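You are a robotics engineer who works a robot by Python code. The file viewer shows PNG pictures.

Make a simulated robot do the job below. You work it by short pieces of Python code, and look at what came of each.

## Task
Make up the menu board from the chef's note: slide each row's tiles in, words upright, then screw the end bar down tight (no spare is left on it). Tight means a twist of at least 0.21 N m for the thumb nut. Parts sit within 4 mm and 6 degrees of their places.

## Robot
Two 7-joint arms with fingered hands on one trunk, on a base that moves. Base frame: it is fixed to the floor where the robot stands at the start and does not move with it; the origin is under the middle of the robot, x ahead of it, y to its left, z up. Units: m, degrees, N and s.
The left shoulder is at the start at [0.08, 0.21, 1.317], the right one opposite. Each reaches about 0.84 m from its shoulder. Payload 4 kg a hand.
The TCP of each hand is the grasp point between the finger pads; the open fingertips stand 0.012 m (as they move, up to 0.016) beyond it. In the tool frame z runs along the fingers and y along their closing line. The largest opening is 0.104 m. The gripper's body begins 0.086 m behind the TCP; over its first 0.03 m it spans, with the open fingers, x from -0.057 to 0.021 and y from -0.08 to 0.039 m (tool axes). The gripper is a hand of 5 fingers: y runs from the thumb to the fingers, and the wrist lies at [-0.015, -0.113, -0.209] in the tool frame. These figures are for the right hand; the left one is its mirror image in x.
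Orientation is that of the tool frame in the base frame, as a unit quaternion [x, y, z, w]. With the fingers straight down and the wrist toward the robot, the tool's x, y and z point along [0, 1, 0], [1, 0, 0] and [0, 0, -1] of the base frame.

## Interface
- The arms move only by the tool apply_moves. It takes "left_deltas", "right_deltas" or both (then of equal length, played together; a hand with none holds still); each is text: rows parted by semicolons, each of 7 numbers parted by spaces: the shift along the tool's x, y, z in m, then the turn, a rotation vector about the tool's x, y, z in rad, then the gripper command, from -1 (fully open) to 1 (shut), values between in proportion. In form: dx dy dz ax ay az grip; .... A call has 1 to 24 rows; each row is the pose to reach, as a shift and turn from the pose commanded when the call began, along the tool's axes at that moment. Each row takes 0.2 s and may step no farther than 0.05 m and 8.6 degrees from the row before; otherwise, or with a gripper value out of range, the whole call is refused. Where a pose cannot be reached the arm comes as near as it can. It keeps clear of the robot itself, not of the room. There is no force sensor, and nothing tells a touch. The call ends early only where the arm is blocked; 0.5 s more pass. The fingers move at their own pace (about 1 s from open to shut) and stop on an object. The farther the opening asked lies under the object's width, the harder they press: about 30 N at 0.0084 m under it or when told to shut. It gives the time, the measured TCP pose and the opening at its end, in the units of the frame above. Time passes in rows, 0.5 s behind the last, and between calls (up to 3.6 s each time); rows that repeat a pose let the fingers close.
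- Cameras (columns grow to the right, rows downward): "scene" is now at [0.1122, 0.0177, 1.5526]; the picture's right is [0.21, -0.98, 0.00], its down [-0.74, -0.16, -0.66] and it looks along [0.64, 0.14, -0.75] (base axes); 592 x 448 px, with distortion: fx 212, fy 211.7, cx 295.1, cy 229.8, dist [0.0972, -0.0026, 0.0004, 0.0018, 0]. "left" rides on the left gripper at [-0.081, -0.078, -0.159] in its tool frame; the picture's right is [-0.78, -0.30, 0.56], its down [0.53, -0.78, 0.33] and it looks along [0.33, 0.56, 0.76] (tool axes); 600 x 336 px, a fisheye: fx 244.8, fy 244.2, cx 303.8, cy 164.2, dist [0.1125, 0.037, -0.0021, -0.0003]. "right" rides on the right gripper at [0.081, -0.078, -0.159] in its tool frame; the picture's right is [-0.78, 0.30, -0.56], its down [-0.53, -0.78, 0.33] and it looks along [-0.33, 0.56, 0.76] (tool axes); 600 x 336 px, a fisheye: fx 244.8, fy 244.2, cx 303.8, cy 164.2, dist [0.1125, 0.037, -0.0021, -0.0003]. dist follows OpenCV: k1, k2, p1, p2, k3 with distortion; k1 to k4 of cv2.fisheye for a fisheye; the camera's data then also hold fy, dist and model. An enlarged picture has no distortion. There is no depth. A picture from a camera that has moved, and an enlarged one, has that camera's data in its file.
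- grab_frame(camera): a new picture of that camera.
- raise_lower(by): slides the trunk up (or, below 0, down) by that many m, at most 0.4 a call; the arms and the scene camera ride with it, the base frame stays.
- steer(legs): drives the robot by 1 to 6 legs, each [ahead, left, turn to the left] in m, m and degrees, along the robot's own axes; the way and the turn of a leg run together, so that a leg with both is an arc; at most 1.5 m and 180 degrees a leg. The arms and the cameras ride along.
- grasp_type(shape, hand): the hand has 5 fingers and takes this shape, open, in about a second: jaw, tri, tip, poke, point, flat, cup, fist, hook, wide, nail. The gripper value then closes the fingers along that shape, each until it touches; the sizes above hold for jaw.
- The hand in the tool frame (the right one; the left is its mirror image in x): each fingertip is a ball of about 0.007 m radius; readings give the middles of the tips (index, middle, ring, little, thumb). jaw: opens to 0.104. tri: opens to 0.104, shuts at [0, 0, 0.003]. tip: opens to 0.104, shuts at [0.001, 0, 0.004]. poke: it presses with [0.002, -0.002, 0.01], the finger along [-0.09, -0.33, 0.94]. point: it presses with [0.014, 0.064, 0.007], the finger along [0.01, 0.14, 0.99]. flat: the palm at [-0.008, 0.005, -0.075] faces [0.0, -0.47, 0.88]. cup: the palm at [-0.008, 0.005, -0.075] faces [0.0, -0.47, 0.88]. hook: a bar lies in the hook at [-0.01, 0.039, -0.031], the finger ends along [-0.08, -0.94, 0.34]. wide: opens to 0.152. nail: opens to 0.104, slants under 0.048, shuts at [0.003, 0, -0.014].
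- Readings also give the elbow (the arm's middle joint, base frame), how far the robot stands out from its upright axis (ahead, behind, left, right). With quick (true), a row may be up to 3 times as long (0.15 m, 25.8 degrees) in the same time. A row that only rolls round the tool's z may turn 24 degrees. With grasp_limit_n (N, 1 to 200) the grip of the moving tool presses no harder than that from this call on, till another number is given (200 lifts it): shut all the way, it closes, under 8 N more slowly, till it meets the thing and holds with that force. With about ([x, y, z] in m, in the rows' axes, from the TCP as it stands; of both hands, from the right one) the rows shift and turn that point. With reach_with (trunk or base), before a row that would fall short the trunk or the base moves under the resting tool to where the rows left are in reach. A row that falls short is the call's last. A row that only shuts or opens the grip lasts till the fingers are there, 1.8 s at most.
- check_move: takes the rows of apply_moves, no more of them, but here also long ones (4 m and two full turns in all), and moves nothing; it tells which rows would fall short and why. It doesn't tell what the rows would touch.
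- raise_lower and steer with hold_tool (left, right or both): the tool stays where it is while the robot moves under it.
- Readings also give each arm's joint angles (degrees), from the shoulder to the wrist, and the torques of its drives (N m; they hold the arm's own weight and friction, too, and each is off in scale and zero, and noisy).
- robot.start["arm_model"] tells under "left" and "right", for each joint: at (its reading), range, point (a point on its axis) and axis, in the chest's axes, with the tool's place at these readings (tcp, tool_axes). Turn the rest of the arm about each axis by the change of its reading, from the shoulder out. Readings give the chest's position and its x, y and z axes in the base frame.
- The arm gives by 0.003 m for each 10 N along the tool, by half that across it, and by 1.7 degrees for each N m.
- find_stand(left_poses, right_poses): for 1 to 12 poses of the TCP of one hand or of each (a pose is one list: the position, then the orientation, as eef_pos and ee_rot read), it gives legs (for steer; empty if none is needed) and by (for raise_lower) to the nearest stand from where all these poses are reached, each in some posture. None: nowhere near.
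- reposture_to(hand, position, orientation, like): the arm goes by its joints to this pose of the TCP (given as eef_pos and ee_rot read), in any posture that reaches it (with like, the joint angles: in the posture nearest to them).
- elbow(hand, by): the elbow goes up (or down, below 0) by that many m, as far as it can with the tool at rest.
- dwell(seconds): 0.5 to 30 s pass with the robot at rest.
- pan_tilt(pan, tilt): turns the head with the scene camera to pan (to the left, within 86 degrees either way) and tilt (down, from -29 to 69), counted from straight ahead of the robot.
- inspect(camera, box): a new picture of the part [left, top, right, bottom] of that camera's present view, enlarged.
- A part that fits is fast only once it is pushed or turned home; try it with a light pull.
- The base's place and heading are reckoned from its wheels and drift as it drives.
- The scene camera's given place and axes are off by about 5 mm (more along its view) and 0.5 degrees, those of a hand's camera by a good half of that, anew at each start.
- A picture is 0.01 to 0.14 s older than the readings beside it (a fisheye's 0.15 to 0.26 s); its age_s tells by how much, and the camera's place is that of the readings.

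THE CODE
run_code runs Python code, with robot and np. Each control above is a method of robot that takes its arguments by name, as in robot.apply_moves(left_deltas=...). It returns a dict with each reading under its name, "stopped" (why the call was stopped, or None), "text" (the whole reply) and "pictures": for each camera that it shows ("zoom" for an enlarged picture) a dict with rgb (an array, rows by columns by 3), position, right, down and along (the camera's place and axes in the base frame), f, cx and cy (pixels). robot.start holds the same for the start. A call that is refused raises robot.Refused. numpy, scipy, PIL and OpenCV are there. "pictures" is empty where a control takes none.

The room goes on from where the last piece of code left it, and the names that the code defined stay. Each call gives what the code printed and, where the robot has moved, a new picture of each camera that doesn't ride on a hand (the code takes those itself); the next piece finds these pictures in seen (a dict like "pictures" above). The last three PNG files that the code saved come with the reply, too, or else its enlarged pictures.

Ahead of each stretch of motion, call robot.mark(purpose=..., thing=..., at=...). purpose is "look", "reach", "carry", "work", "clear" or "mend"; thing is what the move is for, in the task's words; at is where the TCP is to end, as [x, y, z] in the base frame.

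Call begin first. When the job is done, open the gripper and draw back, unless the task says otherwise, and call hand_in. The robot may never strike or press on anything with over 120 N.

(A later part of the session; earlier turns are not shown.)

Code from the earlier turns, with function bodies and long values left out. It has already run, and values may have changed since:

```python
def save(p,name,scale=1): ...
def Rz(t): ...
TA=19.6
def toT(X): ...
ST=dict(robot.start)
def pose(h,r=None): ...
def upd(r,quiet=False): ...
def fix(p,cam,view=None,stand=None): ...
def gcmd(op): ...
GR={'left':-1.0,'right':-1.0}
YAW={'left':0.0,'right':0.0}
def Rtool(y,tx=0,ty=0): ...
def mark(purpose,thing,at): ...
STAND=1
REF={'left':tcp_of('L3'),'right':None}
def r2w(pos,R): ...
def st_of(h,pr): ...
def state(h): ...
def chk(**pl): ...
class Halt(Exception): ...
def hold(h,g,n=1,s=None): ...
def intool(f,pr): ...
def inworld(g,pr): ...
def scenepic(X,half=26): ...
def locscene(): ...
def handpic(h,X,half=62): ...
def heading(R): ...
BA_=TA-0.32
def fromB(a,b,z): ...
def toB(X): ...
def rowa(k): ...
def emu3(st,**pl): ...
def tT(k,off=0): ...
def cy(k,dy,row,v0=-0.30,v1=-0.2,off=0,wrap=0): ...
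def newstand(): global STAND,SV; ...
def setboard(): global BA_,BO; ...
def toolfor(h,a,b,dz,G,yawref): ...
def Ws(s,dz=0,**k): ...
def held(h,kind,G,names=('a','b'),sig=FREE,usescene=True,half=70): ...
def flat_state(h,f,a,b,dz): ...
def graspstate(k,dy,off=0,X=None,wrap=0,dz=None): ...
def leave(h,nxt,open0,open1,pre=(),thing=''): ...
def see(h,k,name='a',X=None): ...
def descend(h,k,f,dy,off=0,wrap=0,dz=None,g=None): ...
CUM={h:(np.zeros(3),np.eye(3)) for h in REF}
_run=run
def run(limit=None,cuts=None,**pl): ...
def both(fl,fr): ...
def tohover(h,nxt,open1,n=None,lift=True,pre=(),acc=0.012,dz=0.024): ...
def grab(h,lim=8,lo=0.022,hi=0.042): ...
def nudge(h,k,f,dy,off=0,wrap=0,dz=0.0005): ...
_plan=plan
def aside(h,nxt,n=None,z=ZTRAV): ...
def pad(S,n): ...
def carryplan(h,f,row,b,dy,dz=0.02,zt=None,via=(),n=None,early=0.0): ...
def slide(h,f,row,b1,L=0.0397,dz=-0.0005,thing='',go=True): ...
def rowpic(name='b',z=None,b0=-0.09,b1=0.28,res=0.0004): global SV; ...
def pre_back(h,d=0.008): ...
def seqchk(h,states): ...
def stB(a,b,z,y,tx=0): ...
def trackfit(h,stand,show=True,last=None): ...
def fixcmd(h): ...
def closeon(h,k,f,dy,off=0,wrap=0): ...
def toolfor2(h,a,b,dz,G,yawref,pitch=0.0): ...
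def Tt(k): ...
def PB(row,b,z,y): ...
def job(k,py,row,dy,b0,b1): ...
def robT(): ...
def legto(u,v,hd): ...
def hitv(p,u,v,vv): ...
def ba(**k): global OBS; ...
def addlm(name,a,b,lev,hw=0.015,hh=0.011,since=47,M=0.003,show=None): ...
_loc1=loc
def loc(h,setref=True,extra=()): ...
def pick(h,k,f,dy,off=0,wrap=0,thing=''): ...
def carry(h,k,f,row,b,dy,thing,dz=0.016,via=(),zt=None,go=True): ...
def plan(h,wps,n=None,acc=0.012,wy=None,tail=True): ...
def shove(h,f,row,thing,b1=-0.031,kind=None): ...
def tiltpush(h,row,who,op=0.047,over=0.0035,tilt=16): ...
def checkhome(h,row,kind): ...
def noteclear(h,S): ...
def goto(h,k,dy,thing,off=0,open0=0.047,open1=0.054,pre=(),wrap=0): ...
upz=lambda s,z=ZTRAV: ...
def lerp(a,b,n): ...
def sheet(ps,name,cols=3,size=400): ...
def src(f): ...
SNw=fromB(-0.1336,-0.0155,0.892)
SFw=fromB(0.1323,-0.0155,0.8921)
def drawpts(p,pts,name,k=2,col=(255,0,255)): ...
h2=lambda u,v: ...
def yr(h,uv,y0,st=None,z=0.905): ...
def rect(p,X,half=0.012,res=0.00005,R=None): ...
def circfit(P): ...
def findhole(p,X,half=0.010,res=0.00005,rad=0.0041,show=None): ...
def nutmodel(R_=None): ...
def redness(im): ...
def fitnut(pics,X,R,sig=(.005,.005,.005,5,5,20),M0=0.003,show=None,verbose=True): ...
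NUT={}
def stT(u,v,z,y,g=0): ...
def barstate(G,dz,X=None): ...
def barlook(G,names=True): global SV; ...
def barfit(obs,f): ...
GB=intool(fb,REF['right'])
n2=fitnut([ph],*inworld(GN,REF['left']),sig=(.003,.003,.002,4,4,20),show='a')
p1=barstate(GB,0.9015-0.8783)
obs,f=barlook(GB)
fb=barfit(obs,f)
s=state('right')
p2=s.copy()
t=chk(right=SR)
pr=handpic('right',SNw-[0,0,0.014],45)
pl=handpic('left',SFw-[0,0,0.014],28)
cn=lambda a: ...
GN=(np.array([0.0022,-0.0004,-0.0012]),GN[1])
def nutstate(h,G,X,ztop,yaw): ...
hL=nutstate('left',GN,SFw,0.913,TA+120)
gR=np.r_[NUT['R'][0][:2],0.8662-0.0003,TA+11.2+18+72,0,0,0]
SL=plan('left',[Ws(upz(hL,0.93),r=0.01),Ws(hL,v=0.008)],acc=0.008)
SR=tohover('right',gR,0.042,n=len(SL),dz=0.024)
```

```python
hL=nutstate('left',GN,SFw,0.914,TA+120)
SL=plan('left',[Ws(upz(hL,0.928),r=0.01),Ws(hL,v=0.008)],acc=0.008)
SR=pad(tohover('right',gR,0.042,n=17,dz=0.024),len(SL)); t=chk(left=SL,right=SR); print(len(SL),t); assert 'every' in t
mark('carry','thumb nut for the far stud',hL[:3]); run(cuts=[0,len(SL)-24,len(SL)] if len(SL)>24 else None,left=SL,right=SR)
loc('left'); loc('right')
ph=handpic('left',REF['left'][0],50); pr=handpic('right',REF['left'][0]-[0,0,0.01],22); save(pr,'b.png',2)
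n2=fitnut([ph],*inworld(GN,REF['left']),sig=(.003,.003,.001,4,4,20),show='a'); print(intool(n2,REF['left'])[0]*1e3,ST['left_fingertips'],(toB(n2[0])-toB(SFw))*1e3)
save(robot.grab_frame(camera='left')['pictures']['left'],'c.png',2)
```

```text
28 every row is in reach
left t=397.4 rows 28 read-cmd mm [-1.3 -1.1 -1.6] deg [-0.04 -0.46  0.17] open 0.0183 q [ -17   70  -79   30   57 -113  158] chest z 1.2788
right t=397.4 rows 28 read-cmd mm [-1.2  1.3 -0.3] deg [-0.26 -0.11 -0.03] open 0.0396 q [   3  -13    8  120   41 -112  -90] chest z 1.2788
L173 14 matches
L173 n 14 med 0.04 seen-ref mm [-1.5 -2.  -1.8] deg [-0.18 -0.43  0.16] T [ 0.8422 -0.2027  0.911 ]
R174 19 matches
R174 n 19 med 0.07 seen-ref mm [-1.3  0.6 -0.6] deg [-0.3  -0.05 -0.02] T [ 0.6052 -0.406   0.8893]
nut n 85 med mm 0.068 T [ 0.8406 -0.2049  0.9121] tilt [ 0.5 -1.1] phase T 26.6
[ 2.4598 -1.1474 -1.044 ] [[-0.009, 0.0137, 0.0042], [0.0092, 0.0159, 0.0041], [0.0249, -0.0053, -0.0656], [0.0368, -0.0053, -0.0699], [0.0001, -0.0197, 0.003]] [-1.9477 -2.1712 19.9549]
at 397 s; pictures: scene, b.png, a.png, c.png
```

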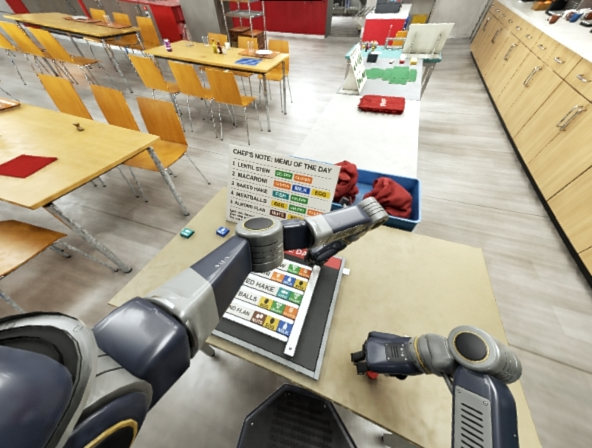

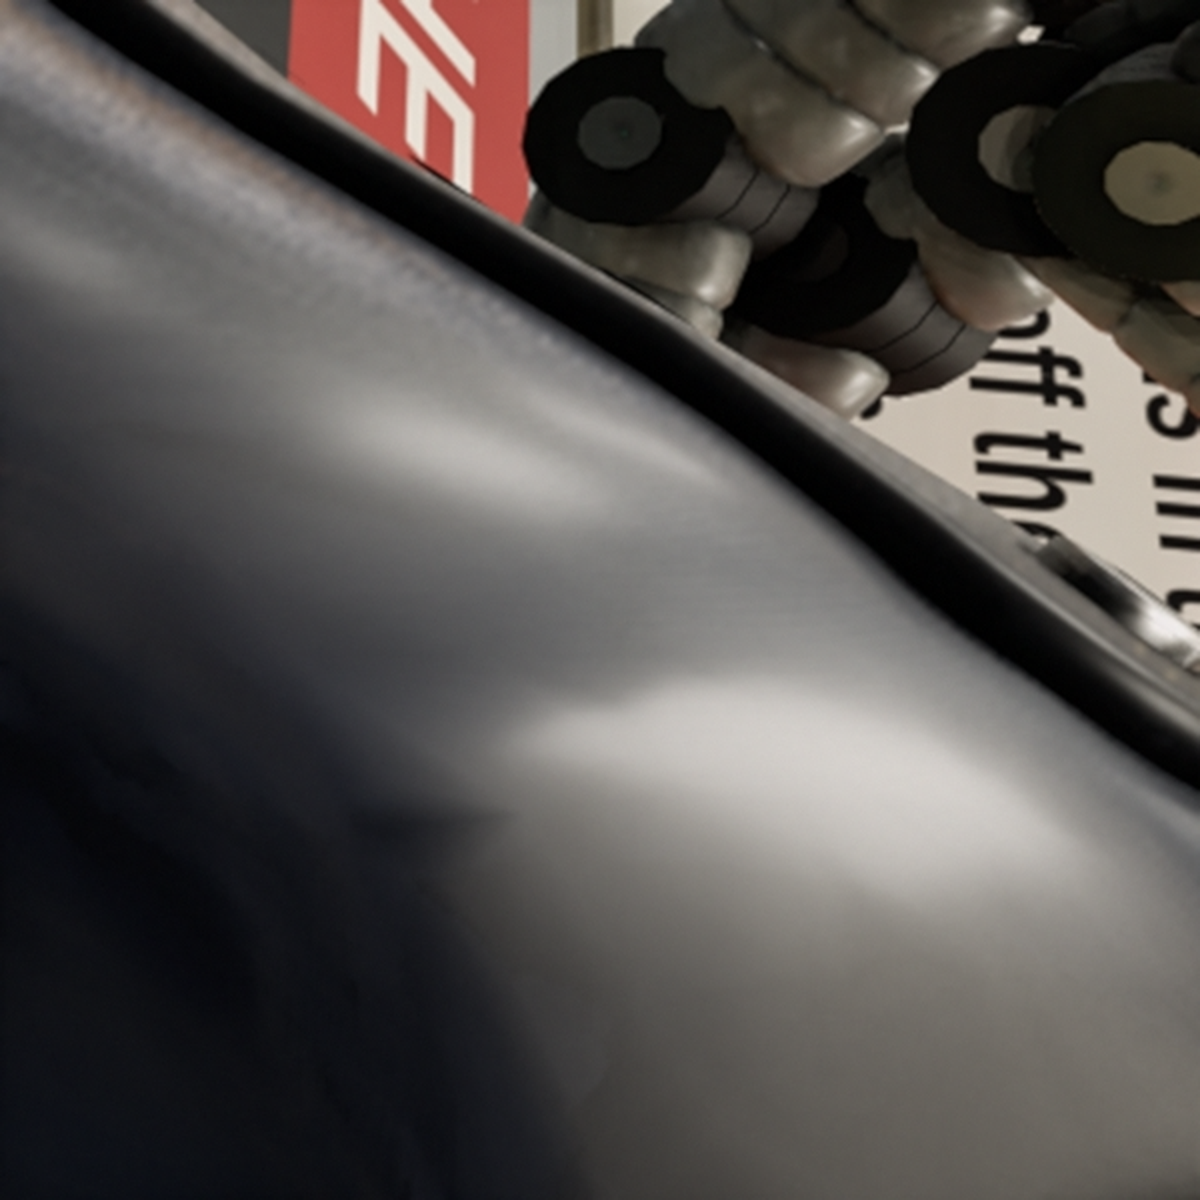

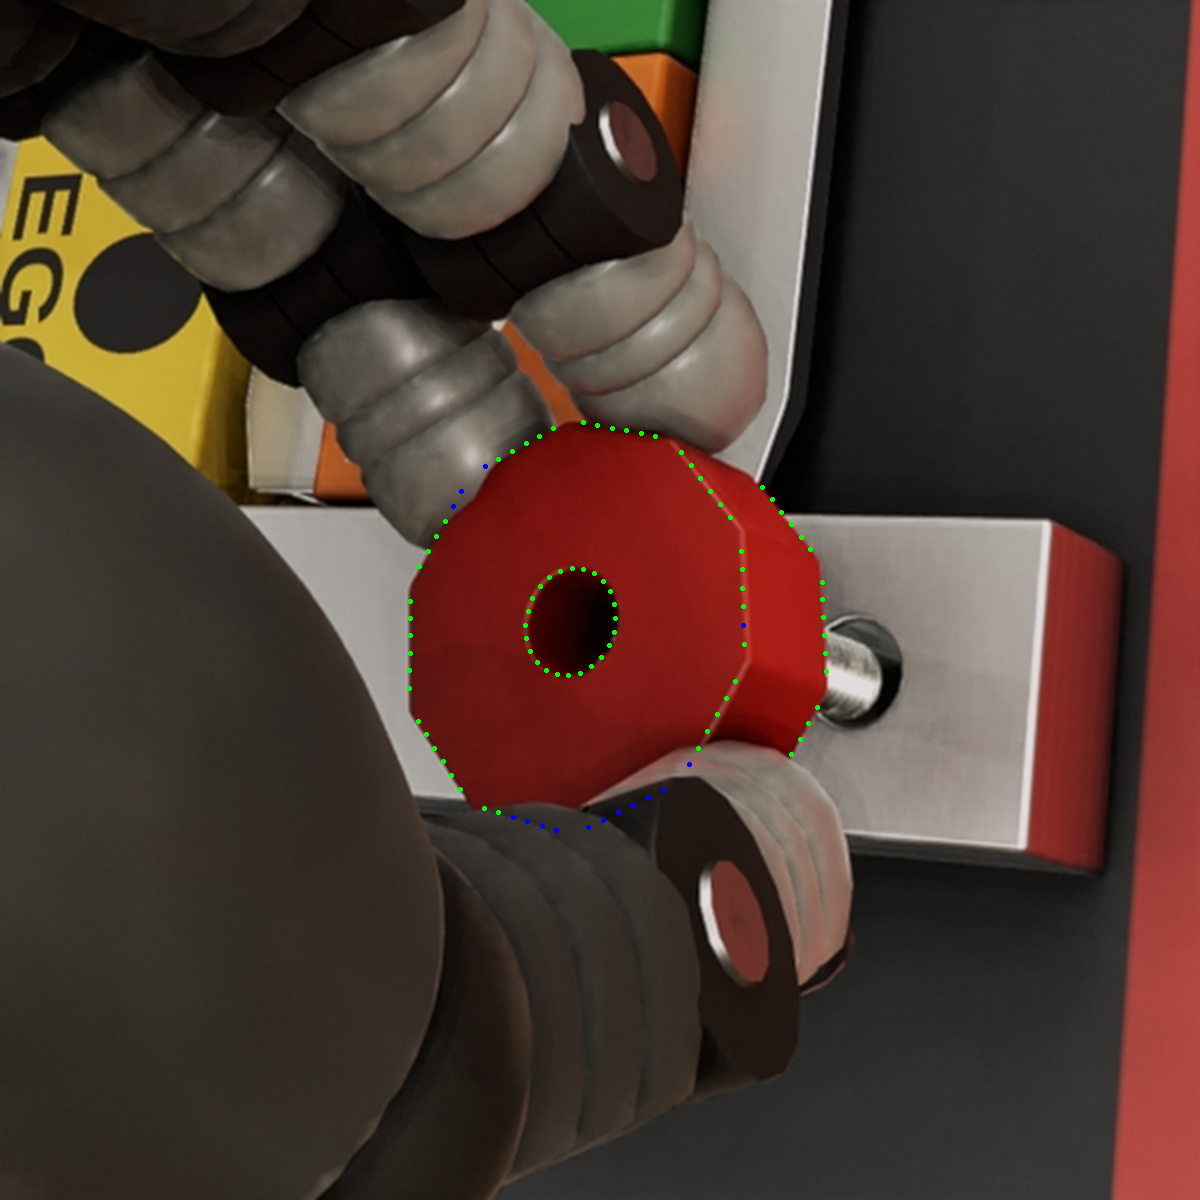

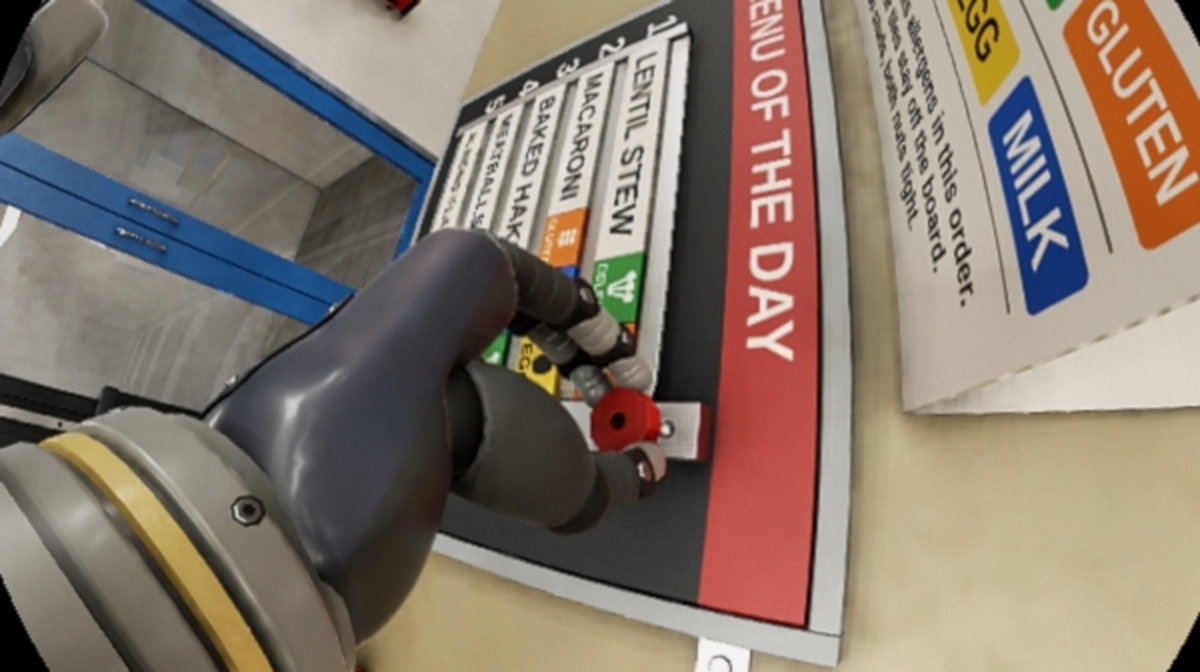

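```python
SV=locscene(); ps=fix(scenepic(SFw+[0,0,0.006],16),'scene',SV,STAND)
P_,T_,K_,N_=nutmodel(); drawpts(ps,[SFw,n2[0],n2[0]-0.016*n2[1][:,2]]+list(n2[0]+P_[K_==1][::3]@n2[1].T),'a')
print(ST['left joints allow a turn about the tool\'s z of'] if 'left joints allow a turn about the tool\'s z of' in ST else [k for k in ST])
```

```text
S175 13 matches
S175 0.09242065643252653 [ 0.001  -0.     -0.0007 -0.0002 -0.0021  0.0002]
[160.0, -30.0]
at 397 s; pictures: a.png
```

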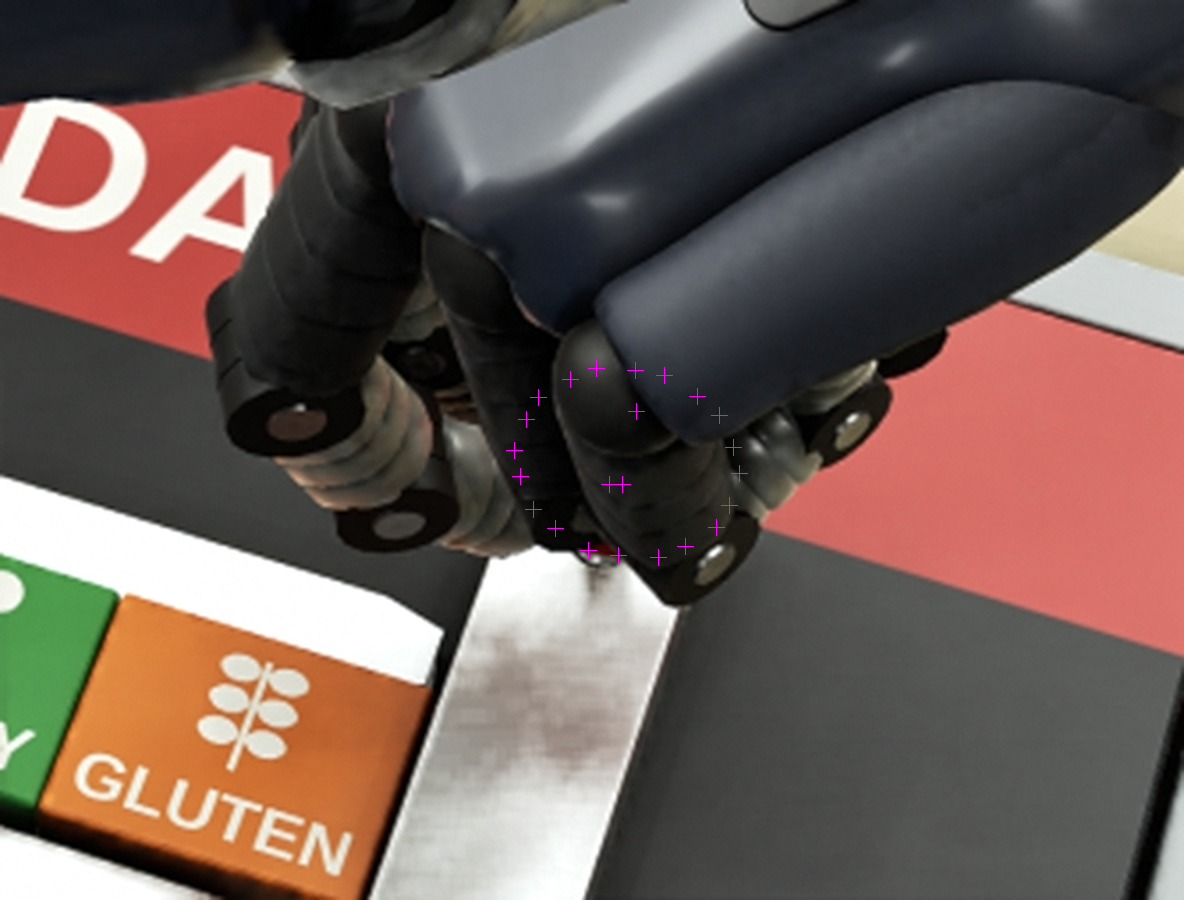

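```python
def nutlook(h,G,X,name='a',sig=(.003,.003,.001,4,4,20),q=True):
    loc(h); ph=handpic(h,REF[h][0],50); n=fitnut([ph],*inworld(G,REF[h]),sig=sig,show=name); g=intool(n,REF[h])
    bot=n[0]-0.016*n[1][:,2]; print('  in tool',(g[0]*1e3).round(2),'bottom - stud top (a,b,z)',((toB(bot)-toB(X))*1e3).round(2),'torq',ST[h+'_joint torques'],'tips',np.array(ST[h+'_fingertips'])[[0,1,4]].tolist())
    return n,g
GN=intool(n2,REF['left']); bot=n2[0]-0.016*n2[1][:,2]
s=state('left'); s1=s.copy(); s1[:3]+=SFw+[0,0,0.0012]-bot; print((s1-s)[:3]*1e3)
S=plan('left',[Ws(s1,v=0.002)],acc=0.002); print(len(S),chk(left=S))
st=[np.r_[s1[:3],s1[3]-d,s1[4:]] for d in range(0,290,15)]; print(seqchk('left',st))
mark('carry','thumb nut for the far stud',s1[:3]); run(left=S); n2,GN=nutlook('left',GN,SFw)
```

```text
[ 1.3534  2.4439 -2.7586]
4 every row is in reach
every row is in reach
left t=398.3 rows 4 read-cmd mm [0.3 0.1 0.6] deg [ 0.14  0.02 -0.1 ] open 0.0181 q [ -17   70  -79   29   57 -113  157] chest z 1.2788
L176 13 matches
L176 n 13 med 0.05 seen-ref mm [-0.3  0.5 -0. ] deg [ 0.05 -0.01 -0.03] T [ 0.8441 -0.2003  0.9082]
nut n 85 med mm 0.069 T [ 0.8424 -0.2025  0.9094] tilt [ 1.6 -0.7] phase T 28.8
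  in tool [ 2.55 -1.03 -1.16] bottom - stud top (a,b,z) [-0.6   0.49  1.29] torq [-0.4, 12.76, 1.55, 2.52, -0.26, -0.79, -0.03] tips [[-0.009, 0.0137, 0.0042], [0.0092, 0.0159, 0.0041], [0.0002, -0.0187, 0.0025]]
at 398 s; pictures: scene, a.png
```

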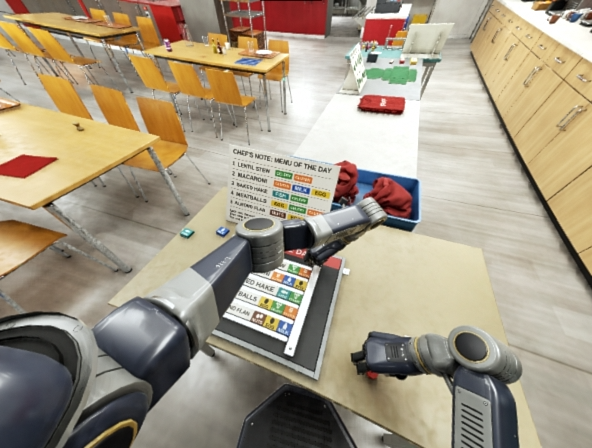

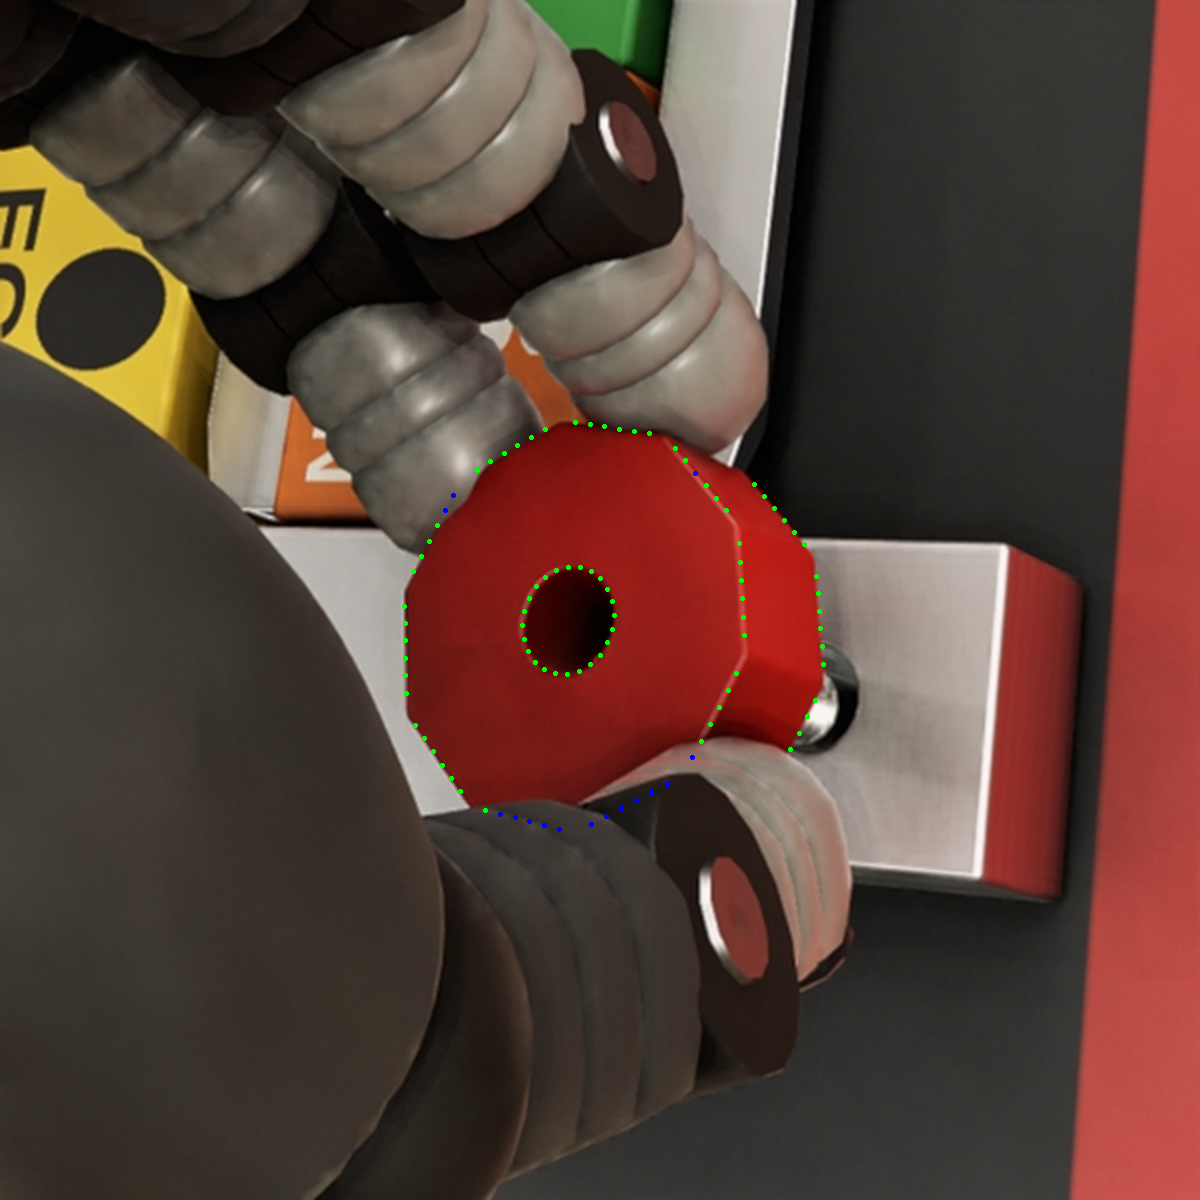

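```python
s=state('left'); s1=s.copy(); s1[:3]+=Rz(np.radians(BA_))@np.array([0.0005,-0.0004,-0.005])
S=plan('left',[Ws(s1,v=0.002)],acc=0.002); print(len(S),chk(left=S))
mark('carry','thumb nut for the far stud',s1[:3]); run(left=S); CMDZ=s1[2]; n2,GN=nutlook('left',GN,SFw)
```

```text
5 every row is in reach
left t=399.4 rows 5 read-cmd mm [ 1.1  0.7 -0.1] deg [ 0.1  -0.02  0.04] open 0.0181 q [ -18   70  -79   28   56 -112  156] chest z 1.2788
L177 13 matches
L177 n 13 med 0.05 seen-ref mm [-0.2  0.4  0.9] deg [-0.05 -0.01  0.06] T [ 0.8445 -0.2002  0.9041]
nut n 83 med mm 0.081 T [ 0.8431 -0.2025  0.9057] tilt [ 1.  -1.4] phase T 27.4
  in tool [ 2.38 -1.3  -1.57] bottom - stud top (a,b,z) [ 0.27  0.6  -2.4 ] torq [-0.51, 13.41, 1.7, 2.09, -0.28, -0.7, -0.07] tips [[-0.009, 0.0137, 0.0042], [0.0092, 0.0159, 0.0041], [0.0002, -0.0187, 0.0025]]
at 399 s; pictures: scene, a.png
```

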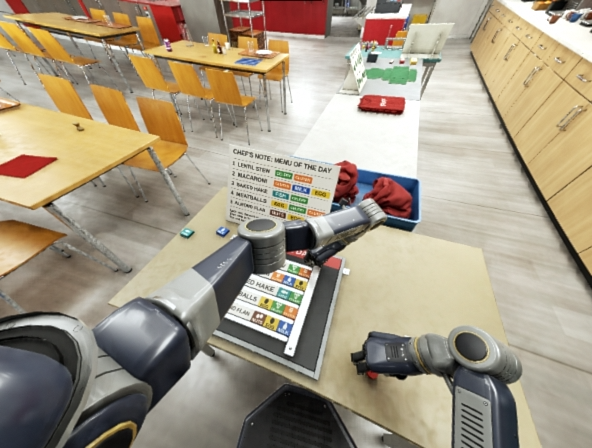

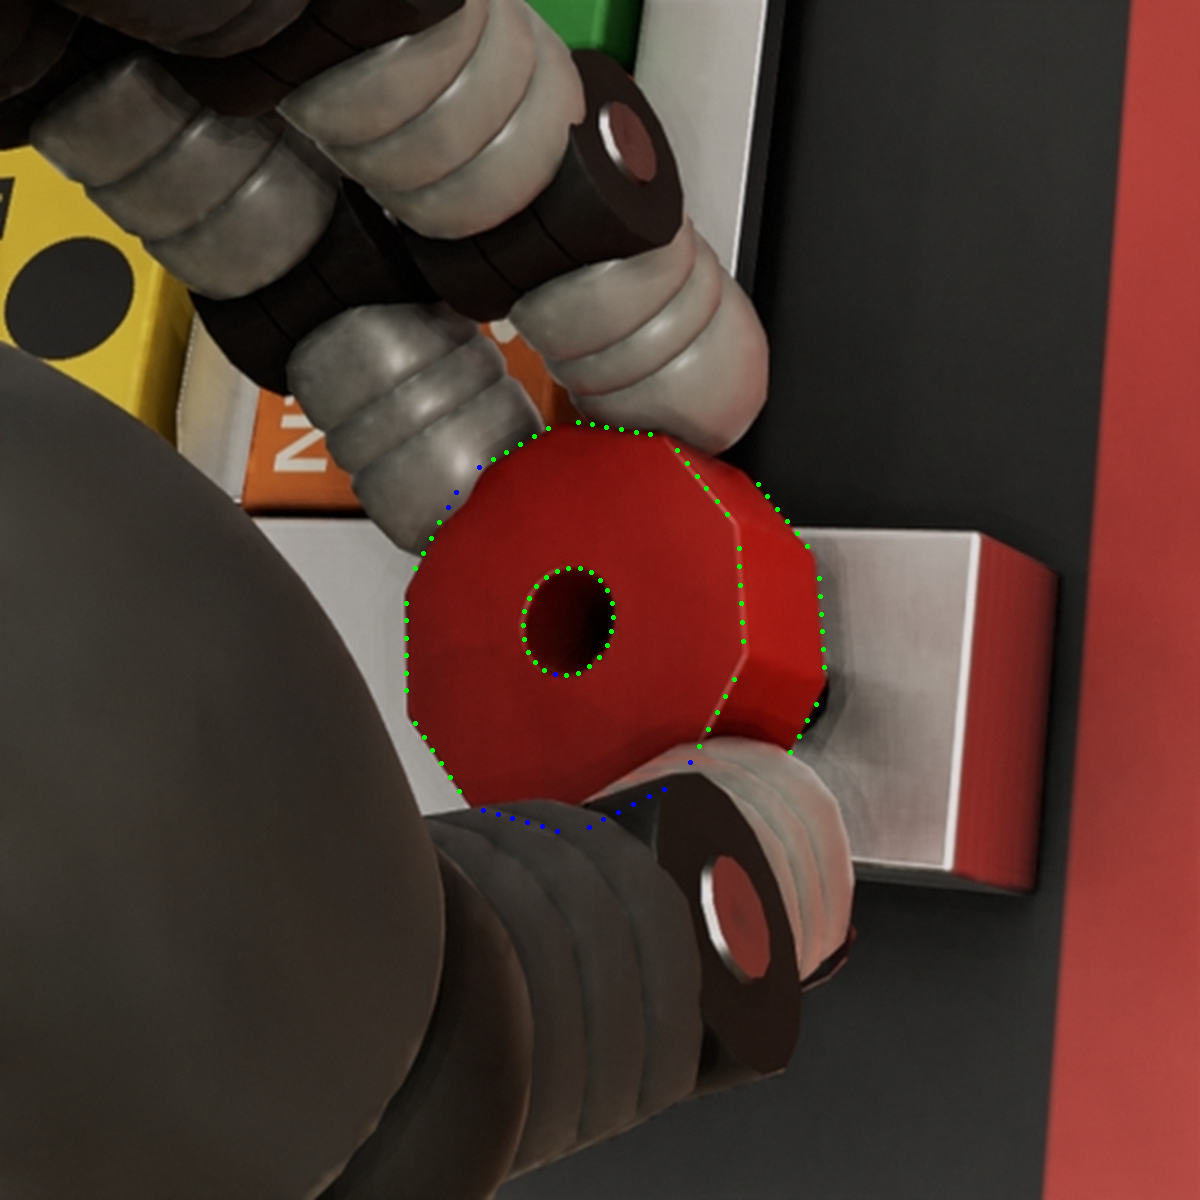

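```python
s=state('left'); s1=s.copy(); s1[:3]+=Rz(np.radians(BA_))@np.array([-0.0003,-0.0005,-0.004])
S=plan('left',[Ws(s1,v=0.002)],acc=0.002); print(len(S),chk(left=S))
mark('carry','thumb nut for the far stud',s1[:3]); run(left=S); n2,GN=nutlook('left',GN,SFw)
```

```text
4 every row is in reach
left t=400.3 rows 4 read-cmd mm [ 1.2  0.7 -0.5] deg [ 0.04 -0.01 -0.03] open 0.0181 q [ -18   70  -79   27   56 -112  156] chest z 1.2788
L178 13 matches
L178 n 13 med 0.03 seen-ref mm [ 1.  -0.3 -0.2] deg [-0.01 -0.03 -0.03] T [ 0.8451 -0.2014  0.8999]
nut n 80 med mm 0.049 T [ 0.8437 -0.2035  0.9016] tilt [ 1.4 -0.8] phase T 29.9
  in tool [ 2.25 -1.15 -1.67] bottom - stud top (a,b,z) [ 0.73 -0.53 -6.5 ] torq [-0.39, 12.8, 1.63, 2.23, -0.24, -0.64, -0.01] tips [[-0.009, 0.0137, 0.0042], [0.0092, 0.0159, 0.0041], [0.0002, -0.0187, 0.0025]]
at 400 s; pictures: scene, a.png
```

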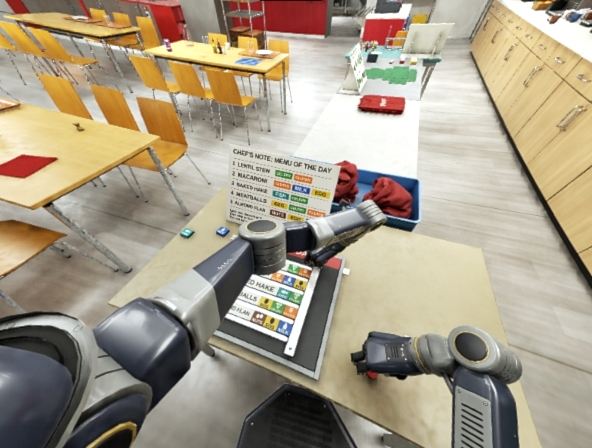

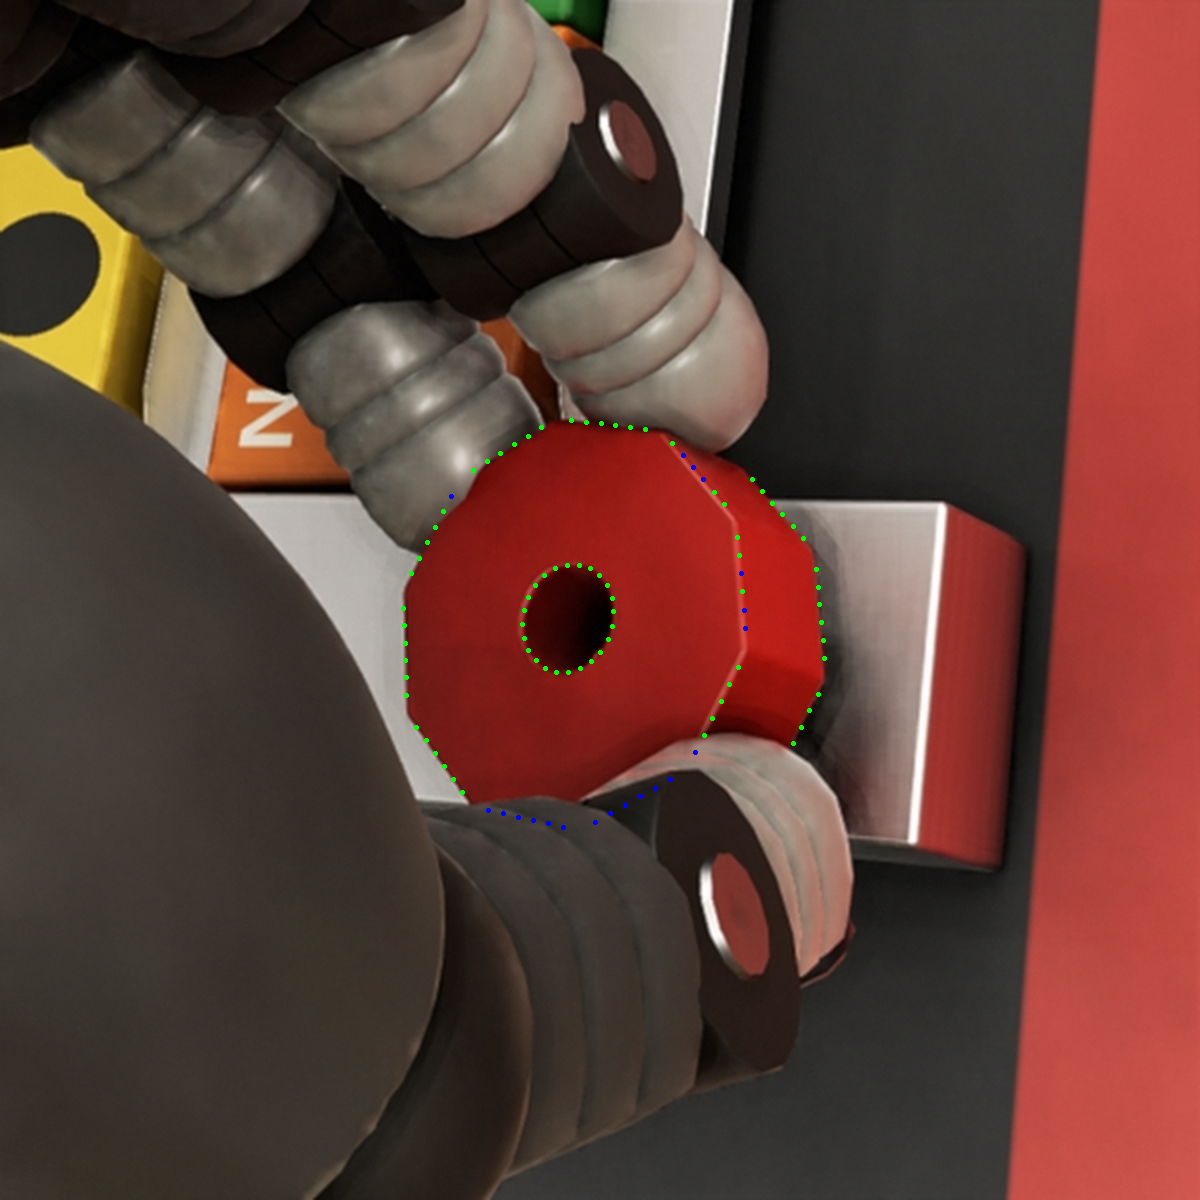

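```python
s=state('left'); s1=s.copy(); s1[:3]+=Rz(np.radians(BA_))@np.array([-0.001,0.0004,-0.005])
S=plan('left',[Ws(s1,v=0.002)],acc=0.002); print(len(S),chk(left=S))
mark('carry','thumb nut for the far stud',s1[:3]); run(left=S); n2,GN=nutlook('left',GN,SFw)
```

```text
5 every row is in reach
left t=401.6 rows 5 read-cmd mm [ 1.4 -0.5  2.4] deg [-0.    0.12 -0.21] open 0.0196 q [ -18   69  -79   27   56 -111  157] chest z 1.2788
L179 13 matches
L179 n 13 med 0.05 seen-ref mm [0.3 0.4 1.7] deg [ 0.03  0.09 -0.13] T [ 0.8445 -0.2007  0.8966]
nut n 86 med mm 0.049 T [ 0.8435 -0.2028  0.8992] tilt [-0.  -0.3] phase T 27.7
  in tool [ 1.87 -1.28 -2.6 ] bottom - stud top (a,b,z) [ 0.94  0.07 -8.9 ] torq [-1.33, 10.43, 1.51, 1.95, 0.43, -0.6, -0.2] tips [[-0.0085, 0.0129, 0.0035], [0.0086, 0.0158, 0.0035], [0.0002, -0.0187, 0.0025]]
at 402 s; pictures: scene, a.png
```

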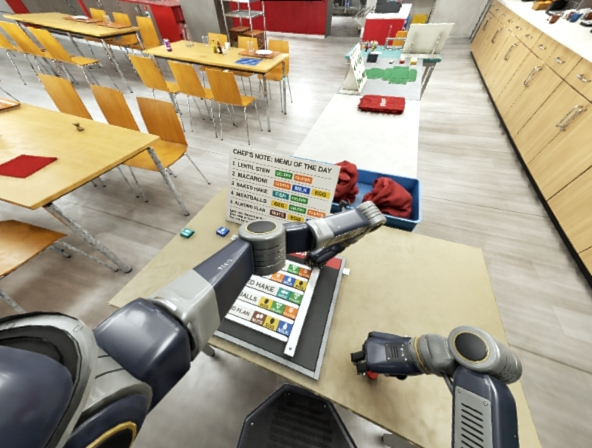

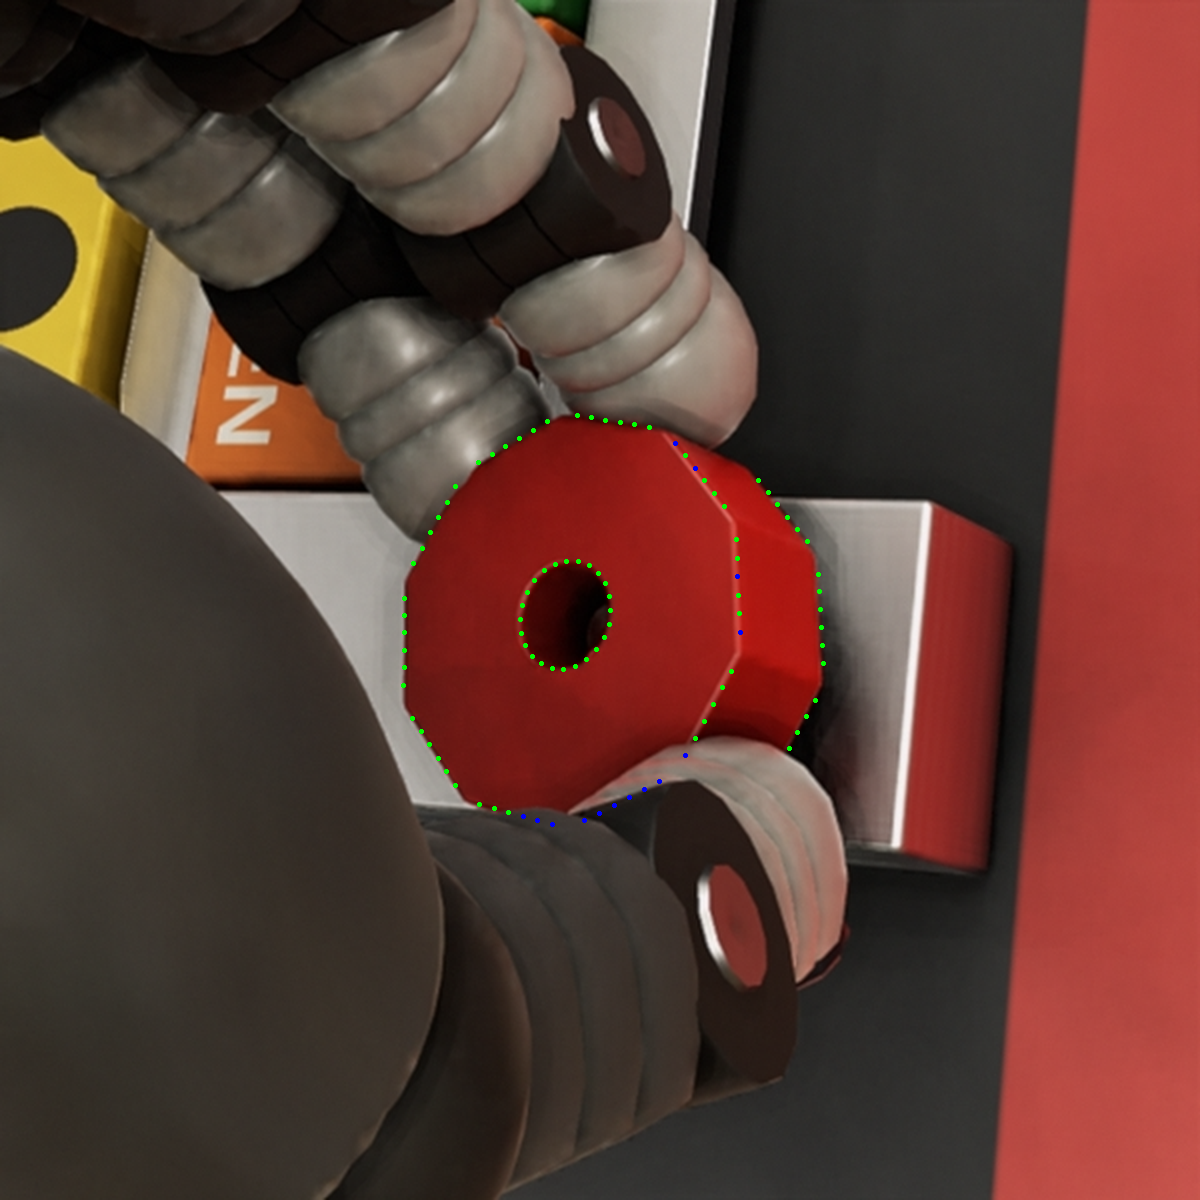

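```python
def prof(total,vmax,acc=5.0):
    n=1
    while True:
        v=np.minimum(np.minimum(np.arange(1,n+1)*acc,np.arange(n,0,-1)*acc-acc*0.5),vmax)
        if v.sum()>=abs(total): return np.cumsum(v)/v.sum()*total
        n+=1
def roll(h,angs,about=(0,0,0),dz=None,grips=None,limit=None,dxy=None):
    """angs: cumulative clockwise degrees about the tool's z through the point about; dz cumulative push along z"""
    n=len(angs); dz=np.zeros(n) if dz is None else np.array(dz); grips=[GR[h]]*n if grips is None else grips; dxy=np.zeros((n,2)) if dxy is None else dxy
    kw={h+'_deltas':'; '.join('%.5f %.5f %.5f 0 0 %.5f %.4f'%(d[0],d[1],z,np.radians(a),g) for a,z,g,d in zip(angs,dz,grips,dxy))}
    if np.any(about): kw['about']=[float(x) for x in about]
    if limit: kw['grasp_limit_n']=limit
    r=upd(robot.apply_moves(**kw)); p,R=REF[h]; Rr=Rz(np.radians(angs[-1])); ab=np.array(about,float); old=REF[h]
    REF[h]=(p+R@(ab+np.r_[dxy[-1],dz[-1]]-Rr@ab),R@Rr); YAW[h]-=angs[-1]; GR[h]=float(grips[-1]); CUM[h]=inworld(intool(REF[h],old),CUM[h])
    if r.get('stopped') or any('short' in k for k in r):
        print(r['text']); REF[h]=r2w(*pose(h)); raise Halt('ended early')
    s=st_of(h,r2w(*pose(h))); print(h,'t=%.1f'%ST['time'],'rows',n,'read-cmd mm',((s[:3]-state(h)[:3])*1e3).round(1),'deg',(s[3:6]-state(h)[3:6]).round(2),'open',ST[h+'_opening'],'q',np.round(ST[h+'_joint angles']).astype(int),'yawT',round(s[3]-TA,1))
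    return r
A=prof(268,14.5); print(len(A),A.round(1))
s=state('left'); print(seqchk('left',[np.r_[s[:3],s[3]-a,s[4:]] for a in A]))
mark('work','thumb nut on the far stud',s[:3])
try:
    roll('left',A,about=(0.0021,-0.0011,0),dz=A/268*0.0012)
    n2,GN=nutlook('left',GN,SFw)
except robot.Refused as e: print('refused',e)
```

```text
21 [  5.   14.9  29.3  43.8  58.2  72.6  87.  101.4 115.9 130.3 144.7 159.1 173.5 187.9 202.4 216.8 231.2 245.6 258.1 265.5 268. ]
every row is in reach
left t=406.5 rows 21 read-cmd mm [ 0.3 -0.4 -0.1] deg [ 0.19 -0.34  0.03] open 0.0188 q [  -7   73  -95   16  117  -99 -134] yawT -148.0
L180 14 matches
L180 n 14 med 0.18 seen-ref mm [-0.6  0.1 -0.6] deg [ 1.59 -0.41  0.01] T [ 0.8406 -0.2012  0.8948]
nut n 86 med mm 0.059 T [ 0.843  -0.2021  0.8984] tilt [ 0.8 -2. ] phase T 16.2
  in tool [ 2.05 -1.47 -3.58] bottom - stud top (a,b,z) [ 0.19  1.16 -9.69] torq [-1.2, 11.49, 0.81, 0.43, 0.36, -0.19, -0.14] tips [[-0.0093, 0.0137, 0.004], [0.0087, 0.0162, 0.0034], [-0.0007, -0.0187, 0.0034]]
at 406 s; pictures: scene, a.png
```

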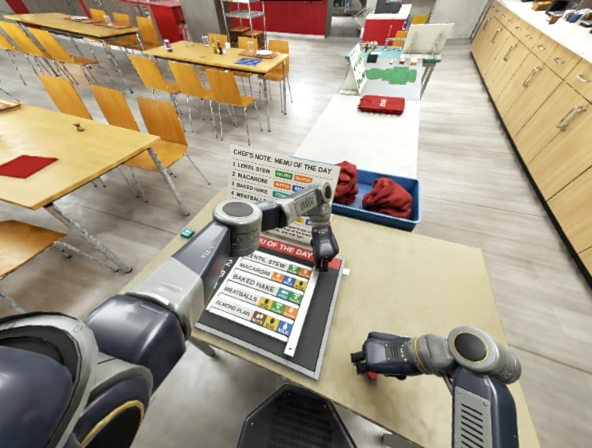

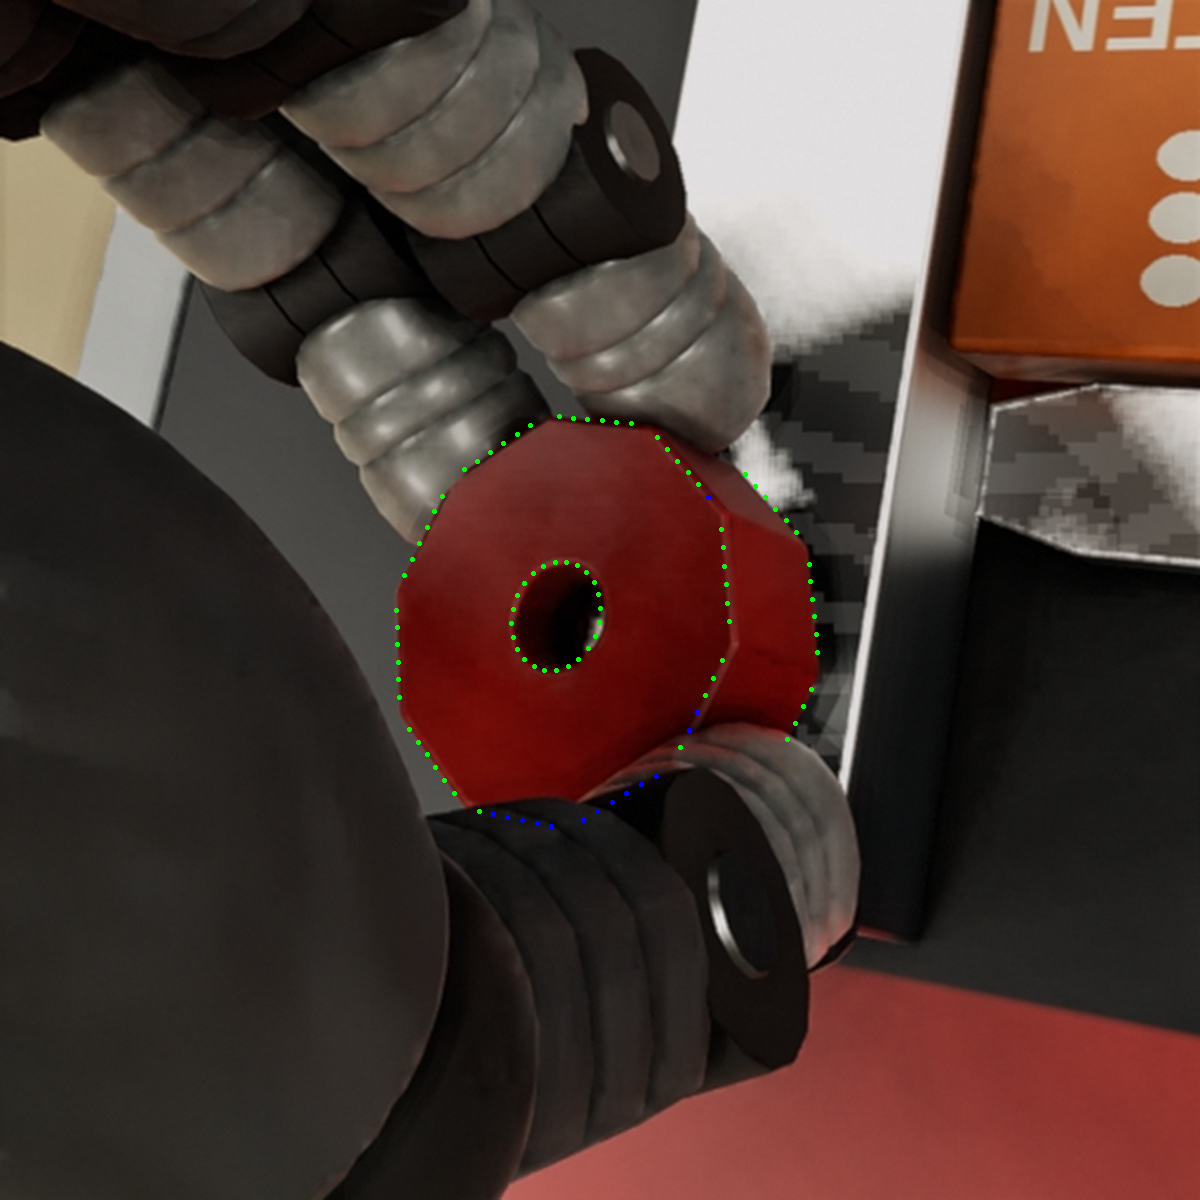

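```python
def nutz(h,X,ztop,phase,name='a'):
    """nut on its stud: height and phase only"""
    loc(h); ph=handpic(h,np.r_[X[:2],ztop],45)
    n=fitnut([ph],np.r_[X[:2],ztop],Rz(np.radians(TA+phase)),sig=(.00015,.00015,.003,.3,.3,20),show=name); g=intool(n,REF[h])
    ph_=(np.degrees(np.arctan2(n[1][1,0],n[1][0,0]))-TA)%36
    print('  top %.4f gap to bar mm %.2f'%(n[0][2],(n[0][2]-0.016-0.8783)*1e3),'in tool',(g[0]*1e3).round(2),'flat off deg %.1f'%((state(h)[3]-TA-ph_)%36-18),'torq',ST[h+'_joint torques'])
    return n[0][2],ph_
def back(h,X,ztop,ang,op=0.042,ff=(0,0,0),vmax=21):
    """open and wind back by ang, ending centred over X"""
    p,R=REF[h]; d=R.T@(np.r_[X[:2],ztop-0.0012]+np.array(ff)-p)
    A=np.r_[0,0,-prof(ang,vmax,7.0)]; k=np.minimum(1,np.arange(len(A))/2.0); 
    return roll(h,A[1:],dz=(k*d[2])[1:],dxy=np.outer(k,d[:2])[1:],grips=[gcmd(op)]*(len(A)-1))
REF['left']=(REF['left'][0],Rtool(state('left')[3]-1.55,*state('left')[4:6])); print(state('left'))
mark('work','thumb nut on the far stud',SFw+[0,0,0.005])
try:
    roll('left',[0],grips=[gcmd(0.042)]); back('left',SFw,0.898+0.0017,252)
    zt,phs=nutz('left',SFw,0.898,15)
except robot.Refused as e: print('refused',e)
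```

```text
[   0.8594    0.0924    0.8948 -128.5202   -0.433    -0.3811    1.    ]
left t=408.0 rows 1 read-cmd mm [ 0.8  1.2 -1.6] deg [ 0.    0.2  -0.27] open 0.043 q [  -7   73  -95   16  117  -99 -134] yawT -148.1
left t=412.4 rows 16 read-cmd mm [-1.6 -1.  -1.6] deg [ 0.04 -0.01 -0.12] open 0.0431 q [ -14   68  -83   40   52 -110  149] yawT 103.9
L181 11 matches
L181 n 9 med 0.32 seen-ref mm [ 0.2  0.7 -1.6] deg [-0.62 -0.18  0.04] T [ 0.843  -0.2022  0.8969]
nut n 27 med mm 0.115 T [ 0.8426 -0.2026  0.8947] tilt [-0.1  0.1] phase T 13.3
  top 0.8947 gap to bar mm 0.42 in tool [ 0.42 -0.37  2.17] flat off deg -0.0 torq [-0.75, 11.95, 2.75, 1.86, -0.28, -0.75, -0.02]
at 412 s; pictures: scene, a.png
```

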